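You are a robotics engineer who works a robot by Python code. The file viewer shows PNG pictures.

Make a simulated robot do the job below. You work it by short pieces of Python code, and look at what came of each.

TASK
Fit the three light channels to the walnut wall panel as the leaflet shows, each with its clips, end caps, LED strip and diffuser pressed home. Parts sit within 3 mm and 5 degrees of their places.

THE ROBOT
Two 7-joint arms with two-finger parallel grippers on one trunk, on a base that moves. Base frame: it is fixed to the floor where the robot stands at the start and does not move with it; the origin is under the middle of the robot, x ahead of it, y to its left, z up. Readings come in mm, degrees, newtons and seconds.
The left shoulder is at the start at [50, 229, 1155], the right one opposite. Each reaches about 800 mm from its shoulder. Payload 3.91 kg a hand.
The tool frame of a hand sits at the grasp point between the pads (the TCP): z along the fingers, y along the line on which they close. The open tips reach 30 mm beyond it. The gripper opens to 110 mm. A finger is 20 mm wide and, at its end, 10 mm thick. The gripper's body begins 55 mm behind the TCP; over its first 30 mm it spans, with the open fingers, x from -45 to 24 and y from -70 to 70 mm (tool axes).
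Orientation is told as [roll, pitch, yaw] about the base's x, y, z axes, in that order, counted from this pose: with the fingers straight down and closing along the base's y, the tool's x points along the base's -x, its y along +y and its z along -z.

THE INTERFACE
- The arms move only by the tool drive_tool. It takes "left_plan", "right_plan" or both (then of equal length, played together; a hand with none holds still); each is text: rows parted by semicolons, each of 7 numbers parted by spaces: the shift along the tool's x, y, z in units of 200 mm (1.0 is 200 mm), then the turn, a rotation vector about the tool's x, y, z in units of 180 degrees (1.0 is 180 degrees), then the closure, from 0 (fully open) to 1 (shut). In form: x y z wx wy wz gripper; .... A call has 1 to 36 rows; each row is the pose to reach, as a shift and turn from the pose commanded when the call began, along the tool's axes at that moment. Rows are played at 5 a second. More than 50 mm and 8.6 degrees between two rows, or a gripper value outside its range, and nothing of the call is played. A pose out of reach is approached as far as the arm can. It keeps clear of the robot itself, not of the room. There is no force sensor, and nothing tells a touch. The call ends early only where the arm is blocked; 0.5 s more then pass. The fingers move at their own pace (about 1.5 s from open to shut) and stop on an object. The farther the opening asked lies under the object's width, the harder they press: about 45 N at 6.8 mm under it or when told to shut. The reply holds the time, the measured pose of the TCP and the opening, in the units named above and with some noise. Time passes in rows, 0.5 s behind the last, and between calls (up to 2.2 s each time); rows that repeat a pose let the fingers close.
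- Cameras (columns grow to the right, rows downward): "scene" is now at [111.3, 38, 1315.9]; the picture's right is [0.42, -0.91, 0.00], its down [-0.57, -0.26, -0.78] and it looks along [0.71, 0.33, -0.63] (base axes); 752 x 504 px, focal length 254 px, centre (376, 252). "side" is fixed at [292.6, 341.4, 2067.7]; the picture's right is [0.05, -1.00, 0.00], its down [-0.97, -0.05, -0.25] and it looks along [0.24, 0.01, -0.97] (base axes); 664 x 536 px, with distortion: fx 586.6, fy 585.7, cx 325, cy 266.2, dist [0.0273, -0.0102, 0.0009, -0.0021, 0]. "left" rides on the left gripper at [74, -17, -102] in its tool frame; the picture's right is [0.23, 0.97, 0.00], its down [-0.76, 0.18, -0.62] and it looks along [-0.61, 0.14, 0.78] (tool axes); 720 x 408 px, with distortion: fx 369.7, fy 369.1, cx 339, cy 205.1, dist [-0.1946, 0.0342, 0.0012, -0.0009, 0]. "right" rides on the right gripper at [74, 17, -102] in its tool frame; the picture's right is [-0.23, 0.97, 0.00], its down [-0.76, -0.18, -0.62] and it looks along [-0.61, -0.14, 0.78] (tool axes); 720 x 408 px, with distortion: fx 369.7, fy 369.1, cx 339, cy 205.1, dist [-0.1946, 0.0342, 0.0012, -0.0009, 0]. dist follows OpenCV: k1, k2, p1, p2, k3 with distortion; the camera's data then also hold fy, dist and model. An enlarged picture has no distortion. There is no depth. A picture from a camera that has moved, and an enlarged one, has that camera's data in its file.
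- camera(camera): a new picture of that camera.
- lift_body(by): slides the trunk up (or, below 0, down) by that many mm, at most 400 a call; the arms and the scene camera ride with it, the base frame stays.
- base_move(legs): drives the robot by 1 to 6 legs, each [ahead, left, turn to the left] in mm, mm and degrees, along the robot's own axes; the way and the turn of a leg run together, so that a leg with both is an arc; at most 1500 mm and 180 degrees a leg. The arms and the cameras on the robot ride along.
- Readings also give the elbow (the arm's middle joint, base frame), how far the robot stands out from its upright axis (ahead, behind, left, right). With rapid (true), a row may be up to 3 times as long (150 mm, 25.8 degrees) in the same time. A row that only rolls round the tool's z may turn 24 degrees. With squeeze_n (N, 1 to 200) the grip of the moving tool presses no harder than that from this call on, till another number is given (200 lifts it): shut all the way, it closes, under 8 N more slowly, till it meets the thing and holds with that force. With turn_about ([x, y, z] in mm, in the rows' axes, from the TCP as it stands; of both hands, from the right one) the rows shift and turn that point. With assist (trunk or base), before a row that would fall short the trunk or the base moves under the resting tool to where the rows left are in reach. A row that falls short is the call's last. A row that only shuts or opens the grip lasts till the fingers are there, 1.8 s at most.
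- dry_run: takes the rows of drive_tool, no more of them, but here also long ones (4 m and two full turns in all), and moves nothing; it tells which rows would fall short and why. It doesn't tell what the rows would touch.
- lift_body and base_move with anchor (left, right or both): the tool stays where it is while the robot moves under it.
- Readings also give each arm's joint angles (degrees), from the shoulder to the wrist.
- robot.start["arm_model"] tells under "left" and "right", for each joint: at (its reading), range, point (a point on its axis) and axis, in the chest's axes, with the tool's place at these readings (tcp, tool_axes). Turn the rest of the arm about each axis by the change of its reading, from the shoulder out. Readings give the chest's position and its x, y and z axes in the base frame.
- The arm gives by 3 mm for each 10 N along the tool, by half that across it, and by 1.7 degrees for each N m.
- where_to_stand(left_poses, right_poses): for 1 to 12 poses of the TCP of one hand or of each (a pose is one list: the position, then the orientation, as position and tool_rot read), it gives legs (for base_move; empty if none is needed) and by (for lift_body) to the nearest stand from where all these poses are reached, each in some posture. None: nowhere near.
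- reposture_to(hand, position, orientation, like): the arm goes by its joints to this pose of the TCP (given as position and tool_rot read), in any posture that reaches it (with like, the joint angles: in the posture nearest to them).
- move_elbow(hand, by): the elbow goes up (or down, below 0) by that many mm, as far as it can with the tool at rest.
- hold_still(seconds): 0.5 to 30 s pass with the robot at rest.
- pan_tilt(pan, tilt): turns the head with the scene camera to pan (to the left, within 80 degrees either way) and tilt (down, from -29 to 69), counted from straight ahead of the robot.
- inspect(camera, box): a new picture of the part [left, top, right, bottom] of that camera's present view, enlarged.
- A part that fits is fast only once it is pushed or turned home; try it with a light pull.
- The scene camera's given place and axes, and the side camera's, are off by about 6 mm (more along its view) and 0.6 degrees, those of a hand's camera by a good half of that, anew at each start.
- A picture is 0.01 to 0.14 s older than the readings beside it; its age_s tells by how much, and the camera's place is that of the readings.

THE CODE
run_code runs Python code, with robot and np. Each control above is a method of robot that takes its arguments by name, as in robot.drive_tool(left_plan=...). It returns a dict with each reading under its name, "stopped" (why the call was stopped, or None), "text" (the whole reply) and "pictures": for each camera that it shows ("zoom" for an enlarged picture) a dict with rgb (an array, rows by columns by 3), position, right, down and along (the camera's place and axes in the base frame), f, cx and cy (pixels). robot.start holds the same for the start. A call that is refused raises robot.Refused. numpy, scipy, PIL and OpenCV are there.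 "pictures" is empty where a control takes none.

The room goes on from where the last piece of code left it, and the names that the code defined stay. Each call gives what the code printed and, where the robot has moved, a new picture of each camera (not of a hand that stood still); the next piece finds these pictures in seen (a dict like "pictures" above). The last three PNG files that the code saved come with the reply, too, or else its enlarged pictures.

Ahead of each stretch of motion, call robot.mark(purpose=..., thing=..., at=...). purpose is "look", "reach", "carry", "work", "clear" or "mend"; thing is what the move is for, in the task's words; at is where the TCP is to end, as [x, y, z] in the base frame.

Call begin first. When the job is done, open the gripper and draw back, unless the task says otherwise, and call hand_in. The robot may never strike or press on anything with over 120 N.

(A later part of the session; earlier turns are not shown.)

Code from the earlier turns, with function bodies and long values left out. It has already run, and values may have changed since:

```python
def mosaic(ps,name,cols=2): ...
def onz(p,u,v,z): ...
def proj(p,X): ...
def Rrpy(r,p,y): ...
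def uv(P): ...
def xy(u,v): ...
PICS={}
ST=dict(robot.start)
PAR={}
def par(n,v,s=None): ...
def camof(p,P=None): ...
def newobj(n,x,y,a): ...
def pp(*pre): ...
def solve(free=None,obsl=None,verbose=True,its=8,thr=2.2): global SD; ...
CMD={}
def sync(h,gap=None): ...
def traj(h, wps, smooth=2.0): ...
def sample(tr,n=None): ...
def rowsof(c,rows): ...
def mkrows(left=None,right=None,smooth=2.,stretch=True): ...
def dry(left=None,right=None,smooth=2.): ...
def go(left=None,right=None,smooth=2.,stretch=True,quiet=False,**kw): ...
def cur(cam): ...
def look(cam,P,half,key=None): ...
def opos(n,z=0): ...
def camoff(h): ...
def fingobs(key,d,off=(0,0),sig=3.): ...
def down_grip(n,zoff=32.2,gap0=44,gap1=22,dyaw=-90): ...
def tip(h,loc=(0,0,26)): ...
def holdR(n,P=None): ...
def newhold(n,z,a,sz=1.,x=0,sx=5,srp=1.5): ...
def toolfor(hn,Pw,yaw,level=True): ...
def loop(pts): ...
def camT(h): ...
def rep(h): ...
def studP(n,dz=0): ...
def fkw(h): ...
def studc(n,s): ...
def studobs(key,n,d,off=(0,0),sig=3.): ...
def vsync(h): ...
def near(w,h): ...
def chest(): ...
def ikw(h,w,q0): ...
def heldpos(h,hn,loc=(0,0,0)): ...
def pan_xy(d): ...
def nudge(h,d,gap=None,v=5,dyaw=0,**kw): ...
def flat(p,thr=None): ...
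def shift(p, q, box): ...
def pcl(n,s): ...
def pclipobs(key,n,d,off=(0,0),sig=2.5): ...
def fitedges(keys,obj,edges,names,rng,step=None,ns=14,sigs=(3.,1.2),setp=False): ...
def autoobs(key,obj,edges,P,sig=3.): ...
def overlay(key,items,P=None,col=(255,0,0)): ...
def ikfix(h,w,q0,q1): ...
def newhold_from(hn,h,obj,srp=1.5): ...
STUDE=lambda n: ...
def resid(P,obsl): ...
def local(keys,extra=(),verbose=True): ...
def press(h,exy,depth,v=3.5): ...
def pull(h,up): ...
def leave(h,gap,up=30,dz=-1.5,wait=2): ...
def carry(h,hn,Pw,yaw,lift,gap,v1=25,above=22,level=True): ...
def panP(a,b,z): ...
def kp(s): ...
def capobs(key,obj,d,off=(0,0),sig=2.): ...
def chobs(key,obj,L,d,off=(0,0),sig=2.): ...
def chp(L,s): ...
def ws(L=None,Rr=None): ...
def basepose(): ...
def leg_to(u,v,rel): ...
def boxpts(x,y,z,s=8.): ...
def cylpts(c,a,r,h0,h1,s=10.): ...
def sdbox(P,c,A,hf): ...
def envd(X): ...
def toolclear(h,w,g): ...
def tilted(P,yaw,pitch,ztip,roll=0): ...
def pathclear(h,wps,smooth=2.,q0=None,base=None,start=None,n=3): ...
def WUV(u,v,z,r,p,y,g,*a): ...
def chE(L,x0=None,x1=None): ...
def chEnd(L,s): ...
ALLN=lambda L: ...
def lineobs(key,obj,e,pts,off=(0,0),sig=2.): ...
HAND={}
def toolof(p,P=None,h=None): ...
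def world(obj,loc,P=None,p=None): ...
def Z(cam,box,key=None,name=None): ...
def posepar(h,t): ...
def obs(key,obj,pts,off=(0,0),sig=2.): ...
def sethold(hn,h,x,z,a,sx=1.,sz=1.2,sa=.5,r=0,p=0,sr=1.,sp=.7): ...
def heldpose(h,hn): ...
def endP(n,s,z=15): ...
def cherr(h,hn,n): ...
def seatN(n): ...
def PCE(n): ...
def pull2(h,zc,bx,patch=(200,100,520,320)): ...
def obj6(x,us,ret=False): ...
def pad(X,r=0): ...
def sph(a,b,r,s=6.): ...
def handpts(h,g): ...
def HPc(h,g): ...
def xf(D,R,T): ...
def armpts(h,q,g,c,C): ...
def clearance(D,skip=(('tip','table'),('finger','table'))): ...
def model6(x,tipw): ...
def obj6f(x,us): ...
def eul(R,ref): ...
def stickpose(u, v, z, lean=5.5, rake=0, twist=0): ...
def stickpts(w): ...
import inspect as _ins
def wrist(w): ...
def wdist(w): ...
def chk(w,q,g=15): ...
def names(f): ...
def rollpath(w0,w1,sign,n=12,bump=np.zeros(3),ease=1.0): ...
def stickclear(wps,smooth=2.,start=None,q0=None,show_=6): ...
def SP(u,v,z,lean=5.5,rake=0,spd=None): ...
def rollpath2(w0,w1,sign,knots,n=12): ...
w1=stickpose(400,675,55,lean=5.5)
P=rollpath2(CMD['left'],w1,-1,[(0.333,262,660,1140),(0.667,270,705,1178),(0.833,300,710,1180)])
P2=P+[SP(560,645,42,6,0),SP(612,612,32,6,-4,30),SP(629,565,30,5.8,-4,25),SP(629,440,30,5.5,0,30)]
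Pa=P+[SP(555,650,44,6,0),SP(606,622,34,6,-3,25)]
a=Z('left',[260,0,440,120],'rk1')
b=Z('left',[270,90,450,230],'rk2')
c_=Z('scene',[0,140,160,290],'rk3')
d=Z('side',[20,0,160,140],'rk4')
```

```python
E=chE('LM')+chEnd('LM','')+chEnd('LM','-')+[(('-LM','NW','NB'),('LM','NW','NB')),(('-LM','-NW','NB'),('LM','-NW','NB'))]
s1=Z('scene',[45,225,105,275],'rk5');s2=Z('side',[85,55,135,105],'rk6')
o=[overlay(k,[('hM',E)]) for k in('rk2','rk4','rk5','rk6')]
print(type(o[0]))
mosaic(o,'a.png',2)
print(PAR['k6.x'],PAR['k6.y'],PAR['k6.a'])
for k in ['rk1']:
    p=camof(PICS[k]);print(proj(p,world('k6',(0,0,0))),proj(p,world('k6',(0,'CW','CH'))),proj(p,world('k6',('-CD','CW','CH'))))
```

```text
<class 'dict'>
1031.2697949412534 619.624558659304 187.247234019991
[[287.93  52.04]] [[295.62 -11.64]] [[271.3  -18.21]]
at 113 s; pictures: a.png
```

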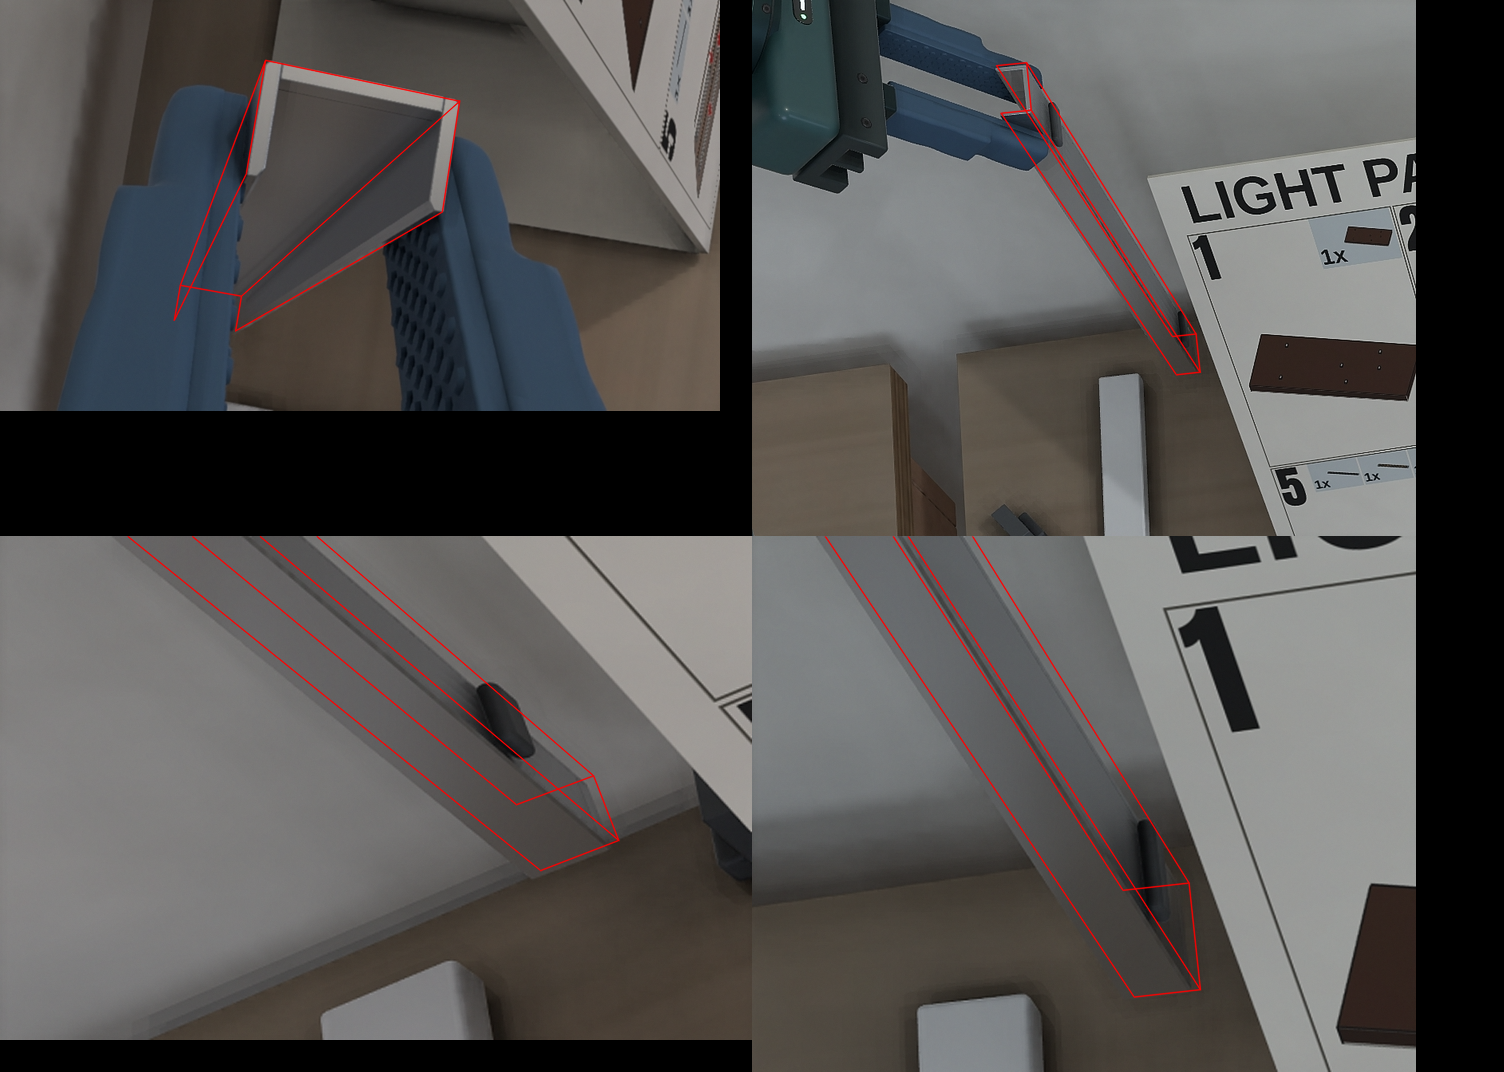

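```python
Pb=[SP(622,598,32,5.9,-4,25),SP(629,565,31,5.8,-3,25),SP(629,440,31,5.5,0,30)]
q,rows=stickclear(Pb)
robot.mark(purpose='reach',thing='end cap behind the leaflet (with the channel as a rake)',at=[float(x) for x in Pb[-1][:3]])
r=go(left=Pb)
a=Z('left',[250,80,430,220],'rk7');
p=camof(PICS['rk7']);print(proj(p,world('k6',(0,0,0))))
```

```text
rows 9 ikerr 0.0 wd 594 q [ 96.  55. -61.  35. 100. -90. 116.] [((23.2, 1), ('stick', 'board')), ((24.0, 6), ('finger', 'strut')), ((25.2, 2), ('tip', 'board')), ((25.5, 8), ('body', 'wall')), ((28.4, 6), ('stick', 'strut')), ((28.9, 5), ('tip', 'strut'))]
t115.1 left cmd [ 993.24  686.39 1155.42   -7.4    41.59   97.11] gap 23.1 | meas-cmd [ 1.36 -0.29  0.08] [0.3  0.11 0.19] cam-cmd [ 3.68 -1.73 -0.42] [0.5  0.33 0.34] q [91, 50, -38, 31, 81, -96, 114]
[[299.52 220.52]]
at 115 s; pictures: scene, left, side, 579_zoom.png
```

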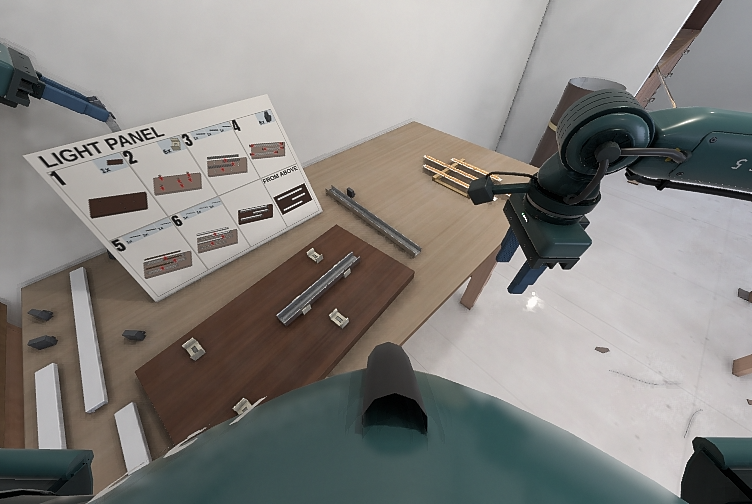

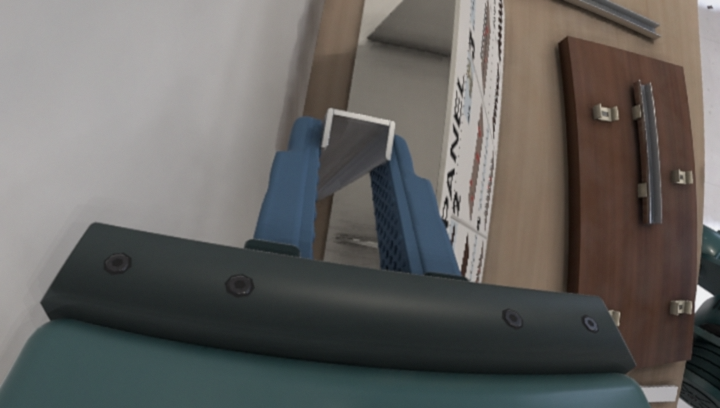

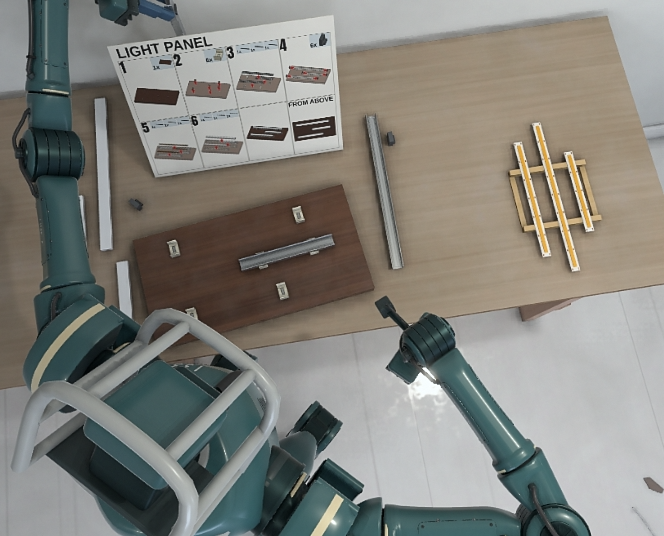

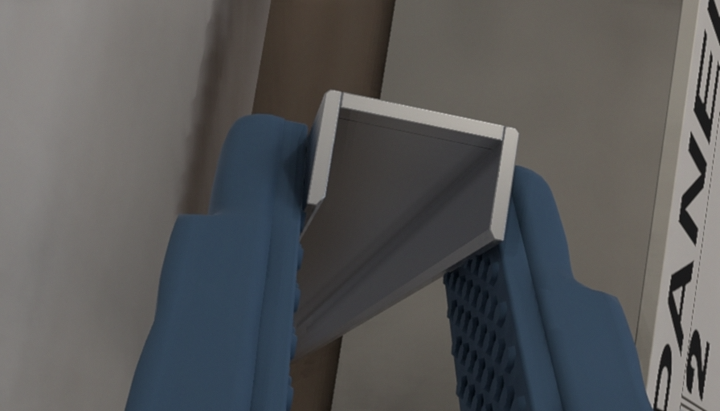

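```python
zt=PAR['zt']
def edgeu(key,rows,x0,x1,z):
    p=camof(PICS[key]);g=PICS[key]['rgb'].astype(float).mean(2);out=[]
    for y in rows:
        xa,xb=x0(y),x1(y);s=g[y-2:y+3,xa:xb].mean(0);d=np.convolve(s,[1,1,0,-1,-1],'same');d[:3]=0;d[-3:]=0;i=np.argmax(d)
        out.append(np.round(uv(onz(p,xa+i,y,z)),1))
    return np.array(out)
print(edgeu('rk1',[20,60,100,150,200],lambda y:int(352-0.15*y-20),lambda y:int(352-0.15*y+20),zt+3))
print(edgeu('rk7',[10,40,80],lambda y:int(393-0.15*y-20),lambda y:int(393-0.15*y+20),zt+3), edgeu('rk7',[360,380,400],lambda y:int(393-0.15*y-20),lambda y:int(393-0.15*y+20),zt+3))
p=camof(PICS['rk1'])
for nm,px,z in [('back top corner +v',(254,40),22.3),('front top corner',(279,46),22.3),('back bottom',(257,72),0),('front bottom',(280,78),0),('plug tip',(302,60),9),('plug tip',(306,22),9)]:
    print(nm,np.round(uv(onz(p,*px,zt+z)),1))
p=camof(PICS['rk7'])
import cv2
for s in ('','-'):
    X=world('hM',('LM',s+'NW','NH')) if False else None
o=overlay('rk7',[('hM',E)]);mosaic([o,{'rgb':cv2.resize(PICS['rk1']['rgb'][0:120,220:360],None,fx=4,fy=4,interpolation=cv2.INTER_CUBIC)*2}],'a.png',2)
print(np.round(uv(heldpos('left','hM',(140,0,5.3))),1),heldpos('left','hM',(140,0,5.3))[2]-zt)
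print(uv(p['position']),uv(PICS['rk7']['position']))
```

```text
[[602.3 376. ]
 [602.  392.2]
 [601.8 408.3]
 [601.7 428.6]
 [601.6 448.8]]
[[601.6 297.4]
 [601.2 310.4]
 [601.3 327.7]] [[600.3 446.3]
 [600.2 454.6]
 [600.1 462.8]]
back top corner +v [636.7 402. ]
front top corner [627.1 402.5]
back bottom [636.3 401.6]
front bottom [626.9 402.3]
plug tip [618.7 398.7]
plug tip [619.6 383.7]
[628.8 438.9] 31.072996371784484
[611.48 477.54] [611.12 475.78]
at 115 s; pictures: a.png
```

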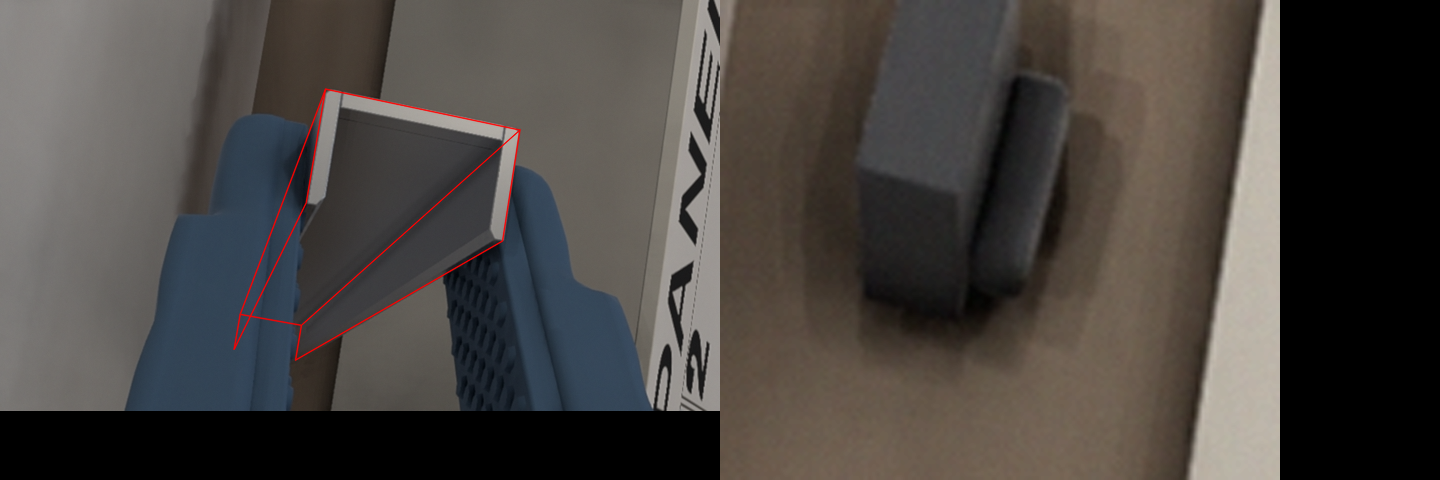

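```python
Pc=[SP(628.5,400,31,5.5,1,30),SP(628.5,357,30,5.5,2,25),('wait',1),SP(628.5,358,4,5.5,0,12),('wait',1)]
Pd=[SP(628.5,385,4,5.5,0,7),SP(627.5,470,4,5.5,0,16),SP(626,555,4,5.5,0,16),SP(625.5,569,4,5.5,0,7),('wait',1)]
q,rows=stickclear(Pc+Pd,smooth=1.0)
dry(left=Pc+Pd,smooth=1.0)
```

```text
rows 26 ikerr 0.0 wd 601 q [ 92.  69. -61.  38. 105. -94. 106.] [((2.9, 7), ('stick', 'table')), ((13.2, 12), ('body', 'strut')), ((14.6, 20), ('finger', 'board')), ((15.6, 9), ('flange', 'strut')), ((17.7, 6), ('fore', 'strut')), ((19.2, 24), ('tip', 'board'))]
26 rows: every row is in reach
at 115 s; pictures: scene, side
```

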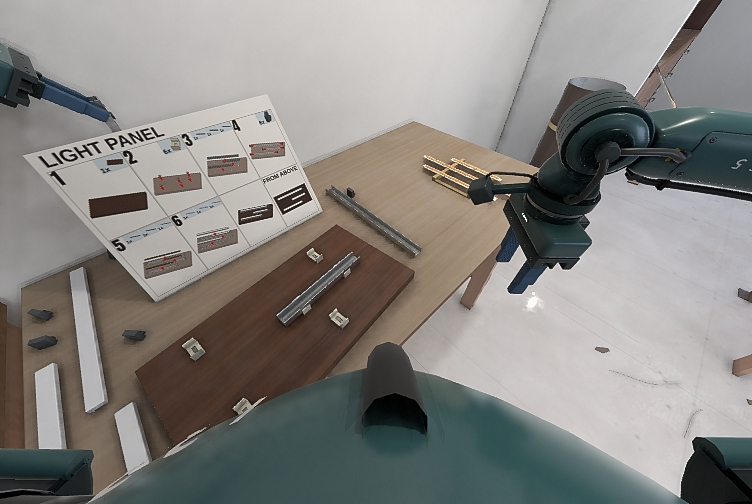

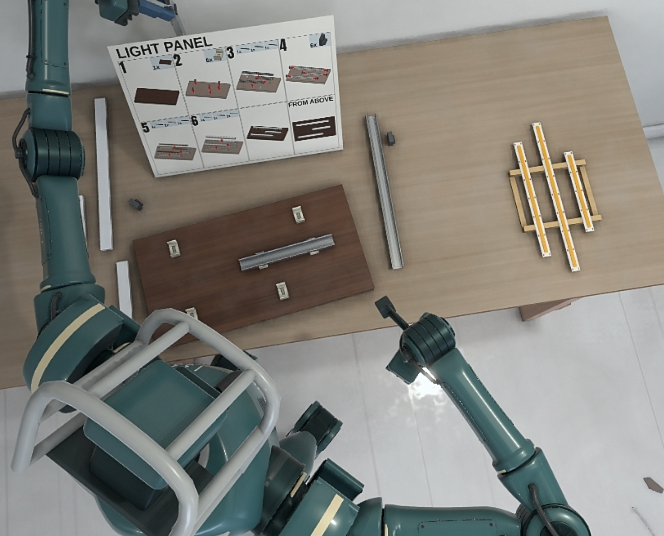

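```python
c,C=chest()
print(clearance(armpts('left',np.array(ST['left_joint angles']),23,c,C))[:5],ST['left_elbow'])
robot.mark(purpose='reach',thing='end cap behind the leaflet (with the channel as a rake)',at=[float(x) for x in Pc[-2][:3]])
r=go(left=Pc,smooth=1.0)
c,C=chest()
print(clearance(armpts('left',np.array(ST['left_joint angles']),23,c,C))[:5],ST['left_elbow'])
a=Z('left',[270,150,400,270],'rk8');o=overlay('rk8',[('hM',E),('k6',[(('-CD','CW',0),(0,'CW',0)),((0,'CW',0),(0,'-CW',0)),((0,'CW','CH'),(0,'-CW','CH')),((5.5,9,9),(5.5,-9,9))])])
mosaic([a,o],'a.png',2)
```

```text
[(20.8, ('body', 'wall')), (25.1, ('finger', 'strut')), (27.3, ('tip', 'board')), (29.0, ('body', 'strut')), (33.6, ('tip', 'strut'))] [680.0, 811.9, 1184.4]
t117.0 left cmd [1009.81  606.09 1128.42   -7.4    41.59   97.11] gap 23.1 | meas-cmd [-0.21 -1.59  0.78] [ 0.1   0.41 -0.41] cam-cmd [ 1.46 -0.51  0.81] [ 0.28  0.48 -0.01] q [89, 41, -38, 28, 78, -89, 115]
[(15.4, ('finger', 'board')), (17.4, ('fore', 'strut')), (19.3, ('flange', 'strut')), (20.7, ('tip', 'board')), (23.1, ('body', 'wall'))] [688.2, 761.1, 1179.0]
at 117 s; pictures: scene, left, side, a.png
```

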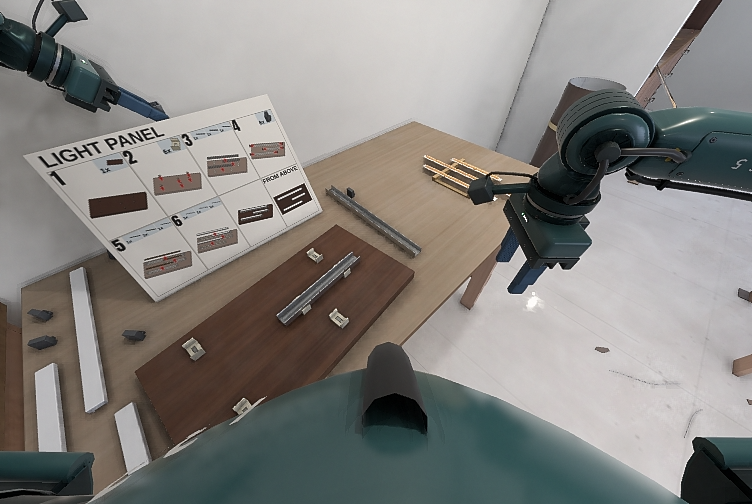

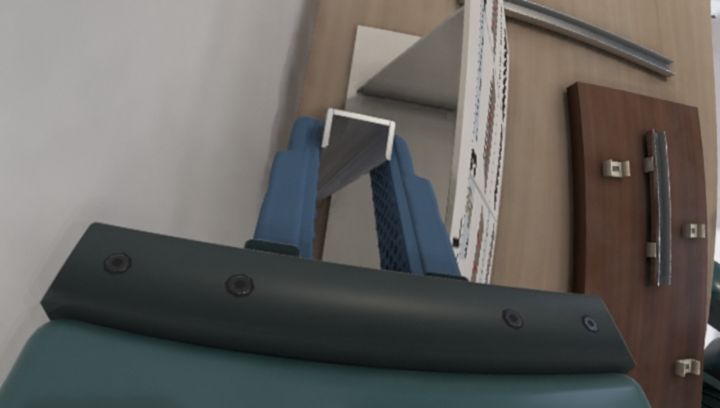

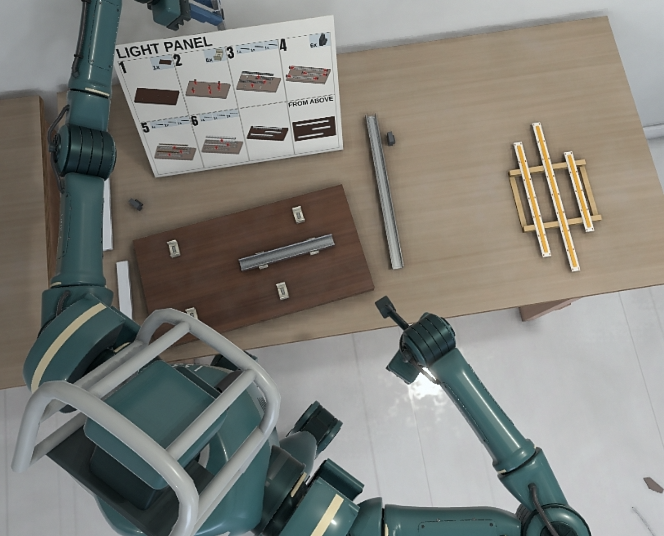

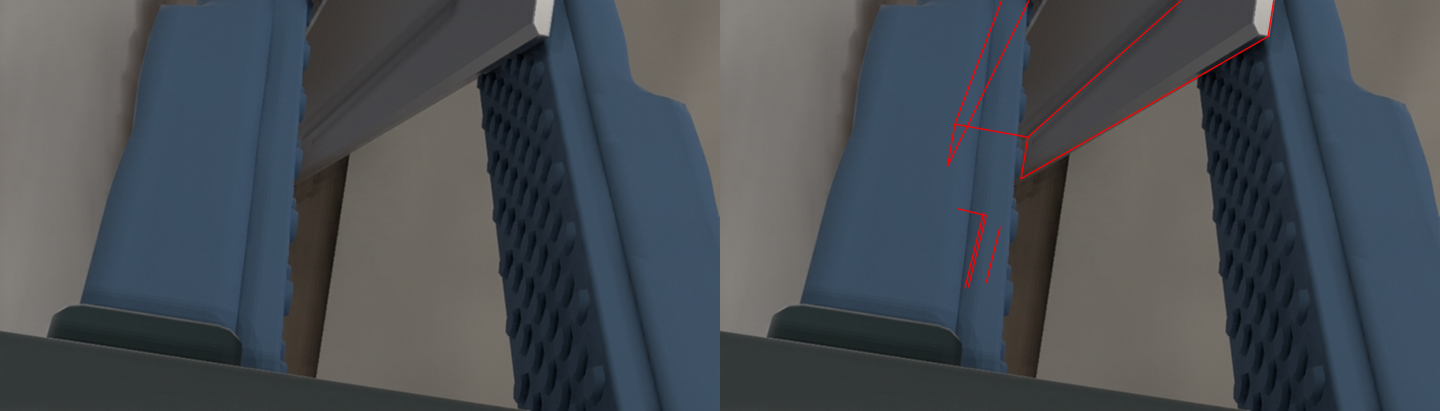

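```python
e=edgeu('rk8',[180,250,320,360],lambda y:int(350-0.145*(y-150)-20),lambda y:int(350-0.145*(y-150)+20),zt+3)
tp=heldpos('left','hM',(140,0,5.3));print(e,np.round(uv(tp),1),tp[2]-zt)
off=uv(tp)[0]-np.interp(385,e[:,1],e[:,0]);print('tip - plate edge',off,'(wanted 27.5)')
if abs(off-27.5)<2.0:
    robot.mark(purpose='work',thing='end cap (rake it out from behind the leaflet)',at=[float(x) for x in Pd[-2][:3]])
    r=go(left=Pd,smooth=1.0)
    a=Z('left',[270,150,400,270],'rk9');b=Z('scene',[70,225,130,275],'rk10');mosaic([a,b],'a.png',2)
```

```text
[[601.2 364.6]
 [600.9 387.3]
 [600.9 409.9]
 [600.8 422.7]] [626.9 354.3] 4.969660995241725
tip - plate edge 25.987666738080975 (wanted 27.5)
t120.9 left cmd [ 962.99  811.82 1128.42   -7.4    41.59   97.11] gap 23.1 | meas-cmd [ 0.31 -0.92 -0.12] [ 0.    0.51 -0.41] cam-cmd [ 1.29 -1.59 -1.99] [ 0.16  0.51 -0.14] q [82, 63, -29, 36, 84, -102, 105]
at 121 s; pictures: scene, left, side, a.png
```

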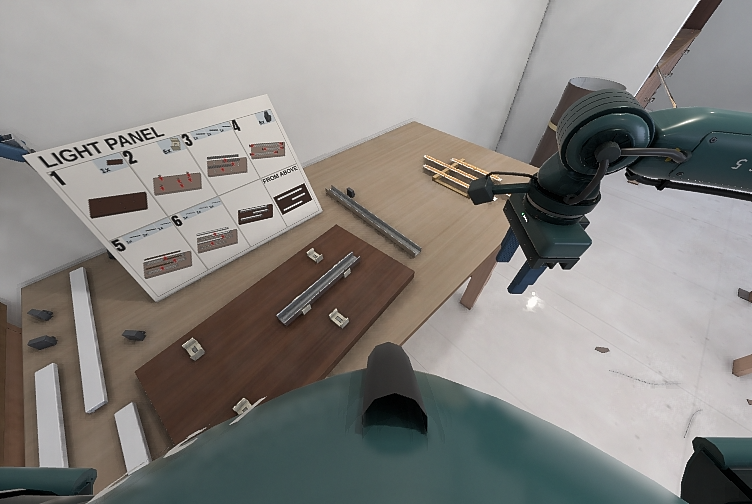

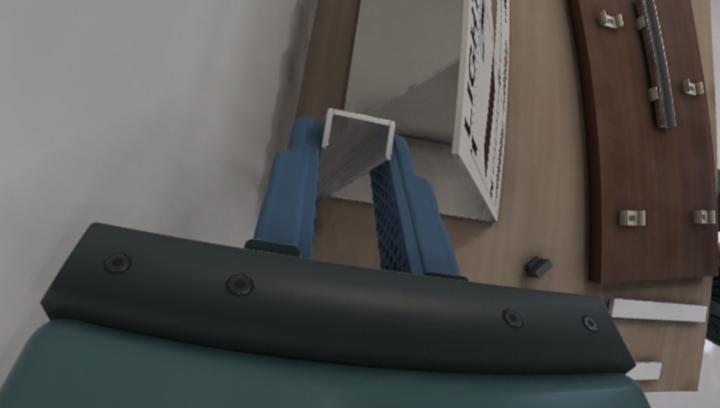

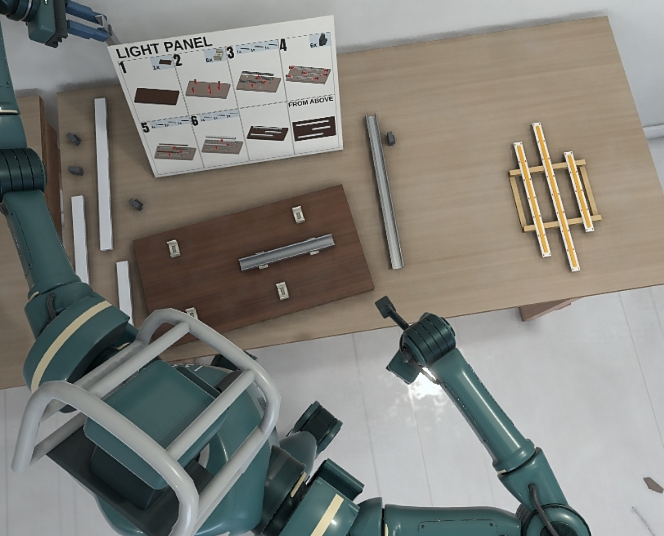

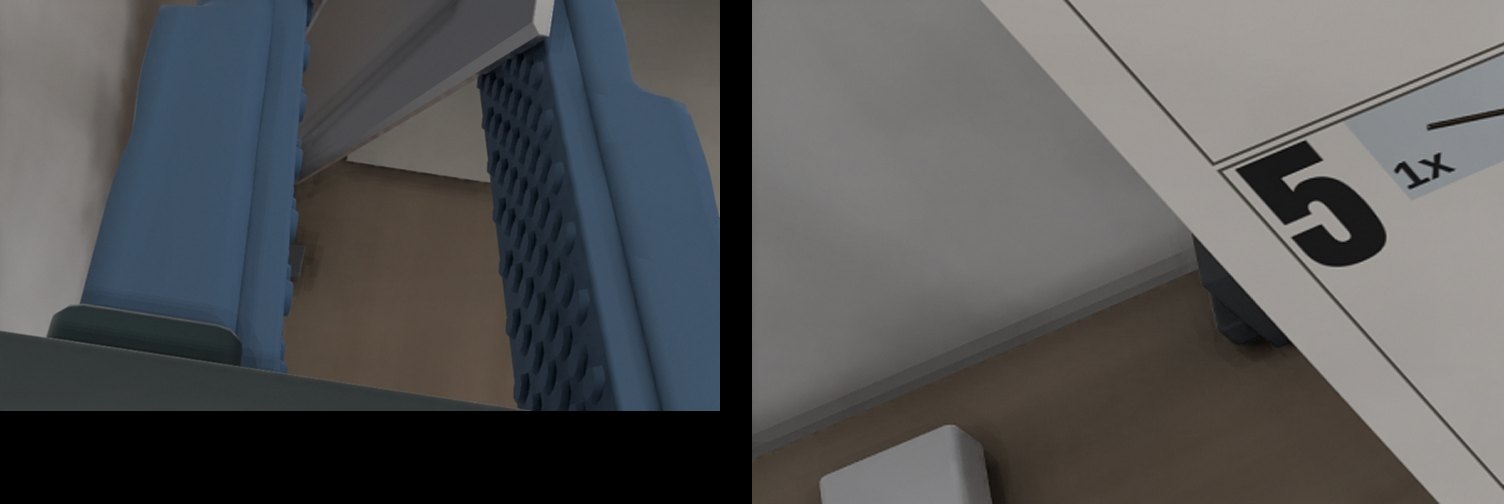

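```python
Pe=[SP(625.5,551,4.5,5.5,0,12),('wait',1),SP(625.5,551,32,5.8,-2,15),SP(625,596,33,5.9,-4,25),SP(604,624,36,6,-3,30),SP(555,655,46,6,0),SP(480,685,55,5.5,0)]
q,rows=stickclear(Pe,smooth=1.2)
print([np.round(np.r_[uv(stickpts(w)[np.argmin(stickpts(w)[:,2])]),stickpts(w)[:,2].min()-zt]) for w in rows])
robot.mark(purpose='clear',thing='end cap (draw the channel out of the gap)',at=[float(x) for x in Pe[-1][:3]])
r=go(left=Pe,smooth=1.2)
look('left',np.r_[xy(622,595),zt+10],45,'k56a')
```

```text
rows 12 ikerr 0.0 wd 591 q [ 79. 106. -53.  78. 126. -95. 116.] [((3.0, 0), ('stick', 'table')), ((16.6, 2), ('finger', 'board')), ((19.2, 0), ('tip', 'board')), ((23.3, 6), ('stick', 'board')), ((29.0, 0), ('body', 'wall')), ((42.8, 0), ('stick', 'wall'))]
[array([613., 559.,   3.]), array([613., 549.,   3.]), array([613., 546.,   4.]), array([613., 546.,  14.]), array([613., 547.,  26.]), array([613., 568.,  31.]), array([608., 596.,  32.]), array([591., 617.,  35.]), array([562., 637.,  41.]), array([526., 656.,  47.]), array([485., 673.,  52.]), array([468., 680.,  54.])]
t123.8 left cmd [ 796.56  895.01 1179.42   -7.4    41.59   97.11] gap 23.1 | meas-cmd [ 0.44 -0.71 -0.92] [-0.3   0.31 -0.41] cam-cmd [ 1.11  1.15 -1.14] [-0.14  0.39 -0.17] q [64, 109, -46, 77, 133, -91, 111]
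at 124 s; pictures: scene, left, side, 595_zoom.png
```

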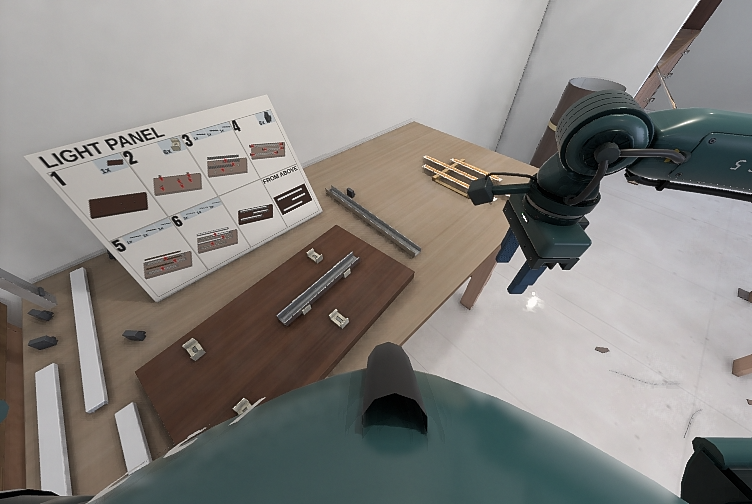

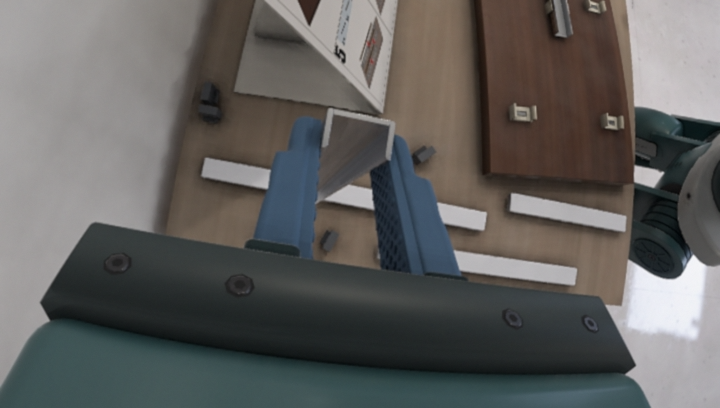

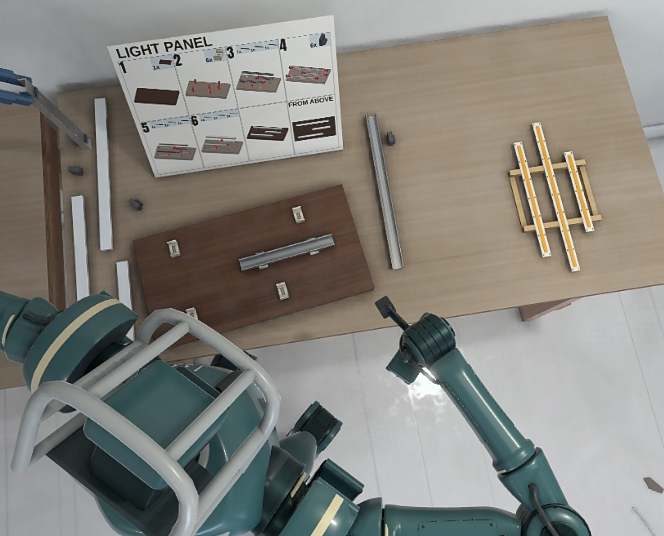

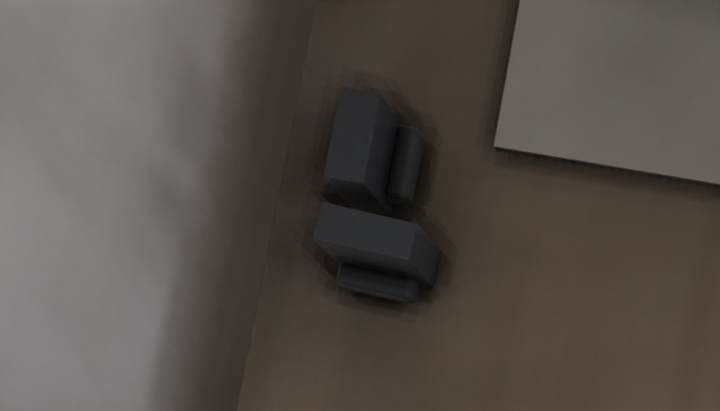

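```python
def bright(p,g=2.0): return {'rgb':np.clip(p['rgb'].astype(float)*g,0,255).astype(np.uint8)}
a=look('left',np.r_[xy(622,595),zt+10],32,'k56b');b=look('left',world('k2',(0,0,10)),32,'k2s');c_=look('left',world('k3',(0,0,10)),32,'k3s')
d=Z('left',[190,140,290,200],'dLa');e_=Z('left',[430,180,530,240],'dLb');f_=Z('left',[540,200,640,290],'dSa')
mosaic([bright(a),bright(b),bright(c_),d,e_,f_],'a.png',2)
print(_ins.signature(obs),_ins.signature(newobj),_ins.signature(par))
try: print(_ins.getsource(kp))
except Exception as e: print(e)
print([kp(k) for k in ['f+t','b-t','f-b']])
pp('k5');pp('k6');pp('C')
```

```text
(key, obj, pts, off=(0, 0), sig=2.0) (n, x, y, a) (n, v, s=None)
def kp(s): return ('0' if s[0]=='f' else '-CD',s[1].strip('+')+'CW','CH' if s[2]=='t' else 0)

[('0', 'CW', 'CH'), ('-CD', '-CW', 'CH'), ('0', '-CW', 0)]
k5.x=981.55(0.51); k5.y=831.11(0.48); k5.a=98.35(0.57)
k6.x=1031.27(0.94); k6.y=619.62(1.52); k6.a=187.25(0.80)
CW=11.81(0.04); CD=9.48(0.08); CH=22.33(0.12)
at 124 s; pictures: a.png
```

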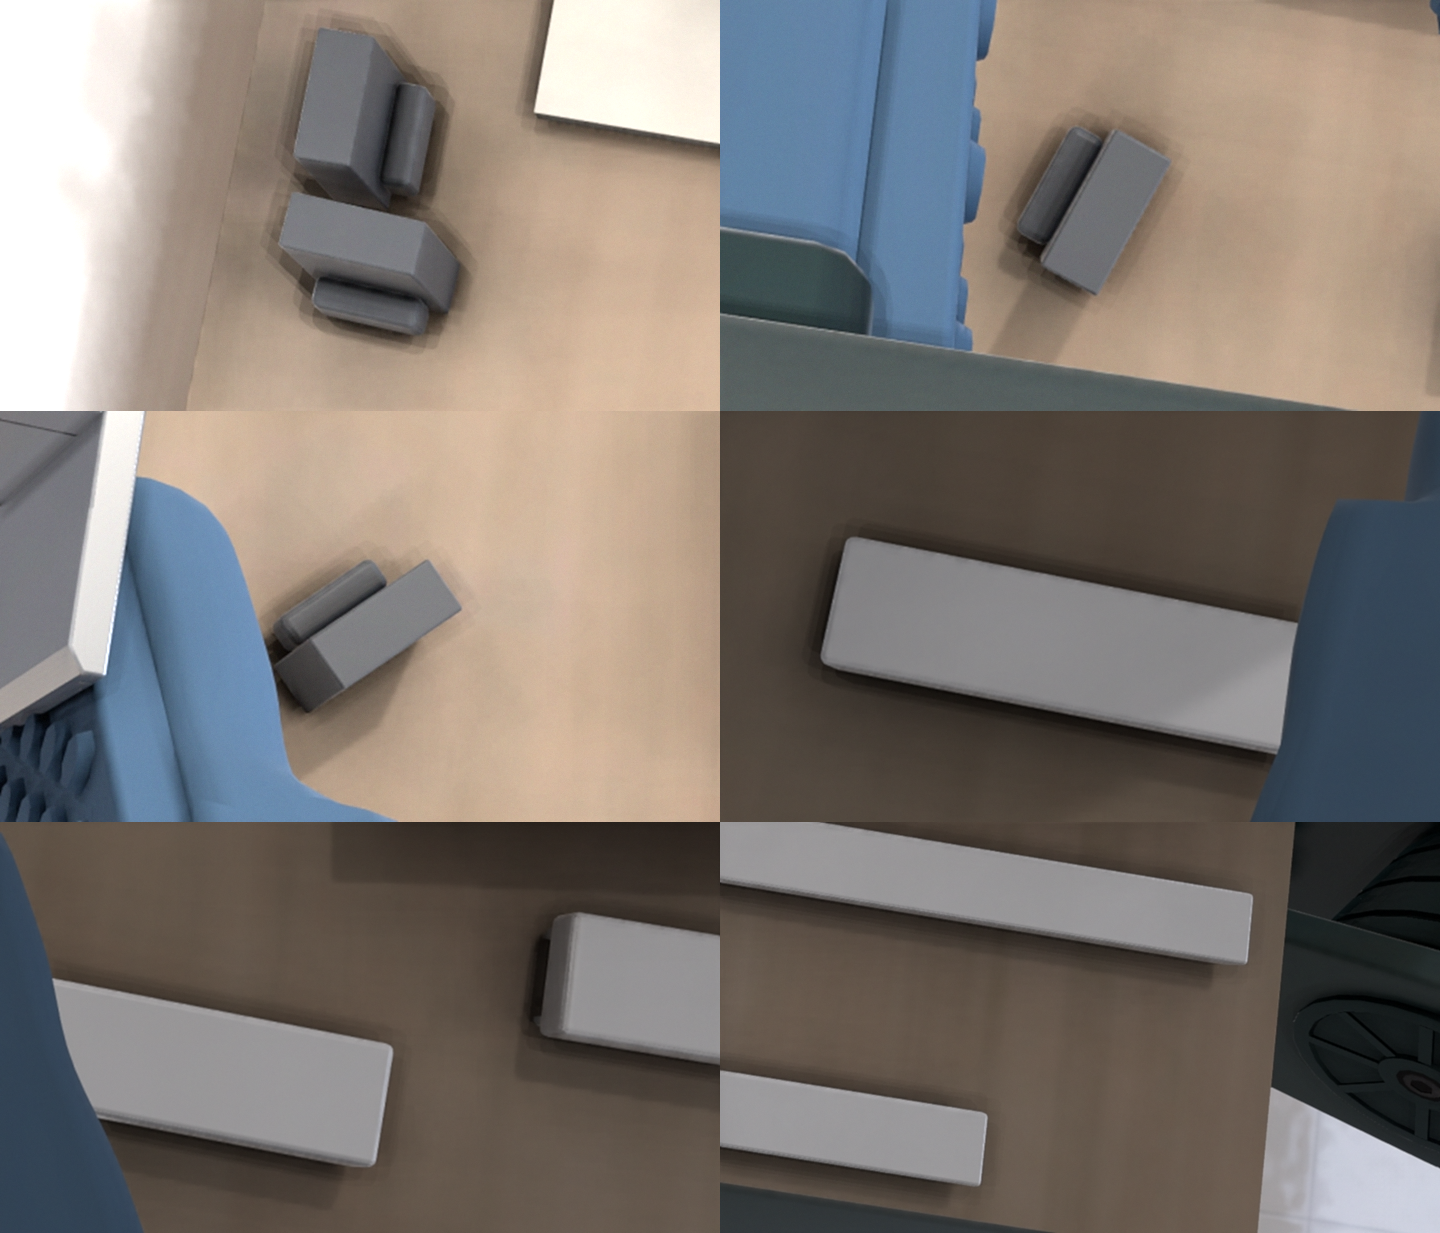

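```python
newobj('k7',*xy(625,580),192)
capobs('k56b','k7',{'f+t':(372,37),'b+t':(320,28),'b-t':(293,160),'f-t':(349,167),'f-b':(388,207)})
capobs('k56b','k5',{'f+t':(412,273),'f-t':(279,246),'b-t':(293,193),'b+t':(426,222),'f+b':(446,312),'b+b':(459,262)})
capobs('k2s','k2',{'f+t':(1041,262),'f-t':(1114,129),'b-t':(1170,160),'b+t':(1096,294)},(720,0))
capobs('k3s','k3',{'f+t':(310,643),'b+t':(344,688),'b-t':(462,607),'f-t':(428,560),'f+b':(274,663),'b+b':(308,712)},(0,411))
solve()
for k in ['k1','k2','k3','k4','k5','k7']: pp(k);print(np.round(uv(opos(k,0)),1))
```

```text
rms 0.51 it 4
  big r3 hF ('-sa', 'sb', 'tb') [-5.05  1.44]
  big r4d cD ('-A', 'B', 'H') [-2.57 -4.76]
  big side30a pan ('S1a-A', 'S1b+B', 'PT+H') [1.88 3.98]
k1.x=862.83(0.40); k1.y=933.33(0.39); k1.a=-43.11(0.36)
[526.  733.3]
k2.x=788.87(0.37); k2.y=918.85(0.37); k2.a=-8.04(0.38)
[450.6 734.5]
k3.x=717.61(0.29); k3.y=776.66(0.30); k3.a=-34.48(0.28)
[351.4 610.3]
k4.x=901.27(0.47); k4.y=228.26(0.39); k4.a=-77.50(0.46)
[416.9  35.8]
k5.x=981.43(0.45); k5.y=830.94(0.44); k5.a=98.81(0.45)
[620.7 608.5]
k7.x=989.79(0.49); k7.y=803.79(0.49); k7.a=192.52(0.76)
[623.2 580.2]
at 124 s; pictures: none, as the robot has not moved
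```

```python
pp('hS');pp('hM');print(HAND)
print({k:ST['arm_model']['left'][k] for k in ST['arm_model']['left'] if k!='joints'} if isinstance(ST['arm_model']['left'],dict) else '')
try: print([j['range'] for j in ST['arm_model']['left']['joints']],[j['range'] for j in ST['arm_model']['right']['joints']])
except Exception as e: print(e)
c,C=chest();shL=c+C@np.array([50,229,0.]);shR=c+C@np.array([50,-229,0.])
def wd(h,w): return np.linalg.norm(np.array(w[:3])-190*Rrpy(*w[3:6])[:,2]-(shL if h=='left' else shR))
qL=np.array([89,128,-85,129,130,-61,-54.]);qR=np.array(ST['right_joint angles'])
for (u,v,z,ps) in [(170,380,980,-105),(170,380,1020,-105),(190,370,980,-100),(160,370,960,-115),(150,400,1000,-120),(200,350,960,-90)]:
    Pc_=np.r_[xy(u,v),z];wl=toolfor('hM',Pc_,ps,True);wl=np.array(wl[:6])
    q,e,m,el=ikw('left',wl,qL);wr=np.r_[Pc_+[0,0,34],0,0,ps];q2,e2,m2,el2=ikw('right',wr,qR)
    print((u,v,z,ps),np.round(wl),'wd %.0f'%wd('left',wl),np.round(q),round(e,1),'| R wd %.0f'%wd('right',wr),np.round(q2),round(e2,1))
pp('nL')
for pit in (20,25,30):
    w=tilted(opos('nL',0),PAR['nL.a']-180,pit,zt+6);q2,e2,m2,el2=ikw('right',w,np.array([100,40,-80,40,-80,60,0.]))
    w2=tilted(panP(75,15,0),PAR['pan.a']-90,pit,panP(75,15,0)[2]+6);q3,e3,m3,el3=ikw('right',w2,q2)
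    print(pit,'pick wd %.0f'%wd('right',w),np.round(q2),round(e2,1),'place wd %.0f'%wd('right',w2),np.round(q3),round(e3,1))
```

```text
hS.x=-0.01(0.40); hS.y=0.16(0.20); hS.z=-34.90(0.70); hS.a=-0.16(0.13); hS.r=0.65(0.57); hS.p=-0.09(0.27)
hM.x=68.48(0.75); hM.y=0.03(0.29); hM.z=-121.60(0.85); hM.a=0.02(0.20); hM.r=0.03(0.68); hM.p=48.14(0.27)
{'hS': 'left', 'hM': 'left'}
{'at': [21.12, 114.07, 1.33, 125.5, 122.1, -95.02, 32.74], 'range': [[-66.0, 170.0], [-23.0, 147.0], [-147.0, 147.0], [2.0, 144.0], [-164.0, 164.0], [-115.0, 115.0], [-172.0, 172.0]], 'point': [[50.0, 164.6, 0.0], [50.0, 229.0, 0.0], [36.3, 313.9, 35.4], [22.9, 511.9, 125.6], [111.8, 475.0, 144.6], [282.8, 365.2, 162.6], [282.9, 365.3, 107.6]], 'axis': [[0.0, -1.0, 0.0], [0.9329, 0.0, 0.3602], [0.1469, -0.913, -0.3805], [0.3504, 0.4078, -0.8432], [-0.8383, 0.5379, -0.0883], [-0.54, -0.8417, -0.0013], [-0.0014, -0.0007, 1.0]], 'slides': [False, False, False, False, False, False, False], 'tcp': [283.1, 365.3, -27.4], 'tool_axes': [[-1.0, -0.001, -0.0014], [-0.001, 1.0, 0.0007], [0.0014, 0.0007, -1.0]]}
'joints'
(170, 380, 980, -105) [ 623.  645. 1010.   -0.  -48. -105.] wd 286 [ 83. 107. -91. 132. 129. -55. -64.] 0.0 | R wd 485 [105. -13. -97.  83. -74.  82. -14.] 0.0
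(170, 380, 1020, -105) [ 623.  645. 1050.   -0.  -48. -105.] wd 285 [ 91. 107. -88. 132. 131. -62. -57.] 0.0 | R wd 490 [112. -13. -96.  81. -67.  83. -16.] 0.0
(190, 370, 980, -100) [ 633.  642. 1010.   -0.  -48. -100.] wd 284 [ 83. 107. -90. 132. 127. -51. -59.] 0.0 | R wd 503 [104. -14. -97.  77. -74.  83. -23.] 0.0
(160, 370, 960, -115) [ 638.  625.  990.   -0.  -48. -115.] wd 322 [ 70.  97. -81. 124. 132. -57. -73.] 0.0 | R wd 472 [103. -10. -98.  86. -77.  81.  -2.] 0.0
(150, 400, 1000, -120) [ 632.  647. 1030.   -0.  -48. -120.] wd 325 [ 80. 100. -83. 123. 136. -69. -74.] 0.0 | R wd 471 [110. -13. -96.  87. -70.  81.   5.] 0.0
(200, 350, 960, -90) [624. 627. 990.  -0. -48. -90.] wd 251 [ 71. 108. -87. 139. 116. -36. -46.] 0.0 | R wd 510 [100. -13. -98.  75. -77.  83. -36.] 0.0
nL.x=779.93(0.41); nL.y=243.96(0.39); nL.a=11.20(0.09)
20 pick wd 589 [ 79.  -2. -90.  39. -96.  62.  -3.] 0.0 place wd 569 [ 80. -21. -92.  50. -79.  79. -72.] 0.0
25 pick wd 574 [ 78.   3. -90.  48. -99.  57.   2.] 0.0 place wd 572 [ 79. -20. -91.  49. -76.  78. -75.] 0.0
30 pick wd 561 [  77.    8.  -90.   55. -102.   51.    6.] 0.0 place wd 576 [ 77. -19. -90.  47. -72.  78. -79.] 0.0
at 124 s; pictures: none, as the robot has not moved
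```

```python
HO=np.r_[xy(160,375),965.];psi=-110.
wl=np.array(toolfor('hM',HO,psi,True)[:6]);print(wl,uv(wl[:3]))
Pf=rollpath2(CMD['left'],wl,+1,[(0.167,335,712,1182),(0.333,275,705,1178),(0.667,245,610,1110)])
print(np.round(Pf[-1]))
q,rows=stickclear(Pf)
for w in rows[::2]:
    print(np.round(uv(w[:3])),round(w[2]),'wd %.0f'%wd('left',w),'stick zmin %.0f'%(stickpts(w)[:,2].min()-zt))
Rh=[('wait',len(rows)-8),(*(HO+[0,0,34+42]),0,0,psi,50)]
dry(left=Pf,right=Rh)
```

```text
[ 625.86  634.56  995.13   -0.05  -48.14 -109.99] [232.08 490.42]
[ 626.  635.  995.   -0.  -48. -110.   15.]
rows 34 ikerr 0.0 wd 494 q [ 78. 102. -89. 129. 130. -55. -69.] [((29.1, 11), ('stick', 'board')), ((54.2, 0), ('stick', 'table')), ((54.7, 14), ('stick', 'strut')), ((140.2, 33), ('cam', 'table')), ((151.6, 16), ('elbow', 'table')), ((153.2, 0), ('tip', 'board'))]
[448. 710.] 1180 wd 494 stick zmin 54
[416. 710.] 1180 wd 464 stick zmin 58
[377. 711.] 1181 wd 428 stick zmin 69
[337. 711.] 1182 wd 394 stick zmin 86
[309. 709.] 1180 wd 369 stick zmin 110
[283. 705.] 1178 wd 347 stick zmin 141
[269. 688.] 1166 wd 326 stick zmin 168
[262. 665.] 1149 wd 309 stick zmin 192
[255. 642.] 1133 wd 296 stick zmin 213
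[248. 620.] 1117 wd 288 stick zmin 227
[244. 598.] 1099 wd 283 stick zmin 218
[241. 577.] 1078 wd 281 stick zmin 197
[239. 558.] 1061 wd 282 stick zmin 179
[237. 541.] 1044 wd 285 stick zmin 162
[236. 525.] 1028 wd 289 stick zmin 147
[234. 508.] 1012 wd 294 stick zmin 131
[232. 493.] 997 wd 299 stick zmin 118
36 rows: left hand would fall short: row 31, 32, 33, 34, 35, 36 (row 31: joint 4 at its end (1 is at the shoulder); short by 8.0 mm and 238.0 degrees; another posture of the arm reaches the last pose; with assist the robot looks for a place from which the rows are in reach)
at 124 s; pictures: scene, side
```

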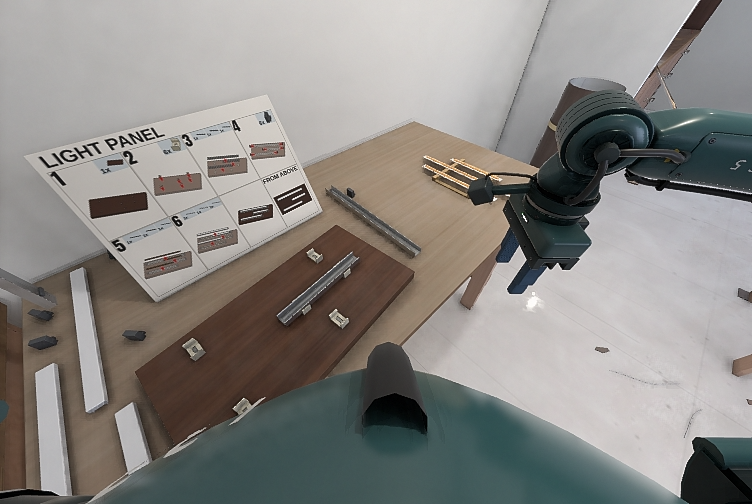

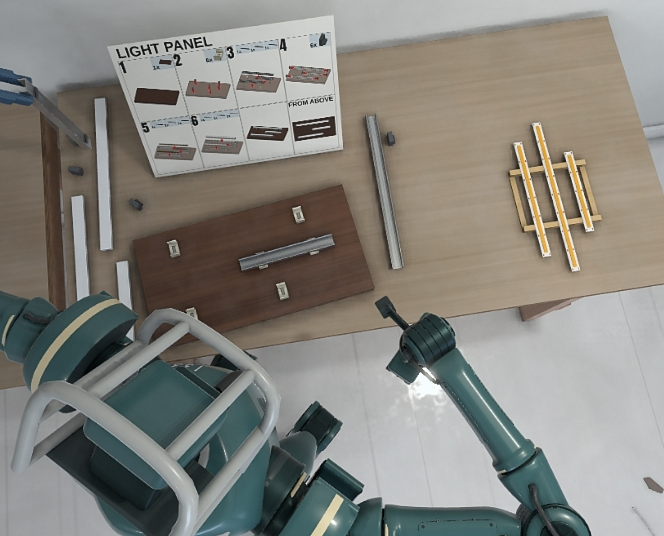

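```python
_rowsof0=rowsof
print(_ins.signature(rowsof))
def rowsof(*a,**k):
    s=_rowsof0(*a,**k)
    M=np.array([[float(x) for x in r.split()] for r in s.split(';') if r.strip()])
    prev=np.zeros(3);ch=False
    for m in M:
        r=m[3:6];n=np.linalg.norm(r)
        if n>1e-6:
            alt=r*(1-2/n)
            if np.linalg.norm(alt-prev)<np.linalg.norm(r-prev): m[3:6]=alt;ch=True
        prev=m[3:6].copy()
    return '; '.join(' '.join('%.5f'%x for x in m) for m in M) if ch else s
dry(left=Pf,right=Rh)
```

```text
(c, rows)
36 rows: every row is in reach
at 124 s; pictures: scene, side
```

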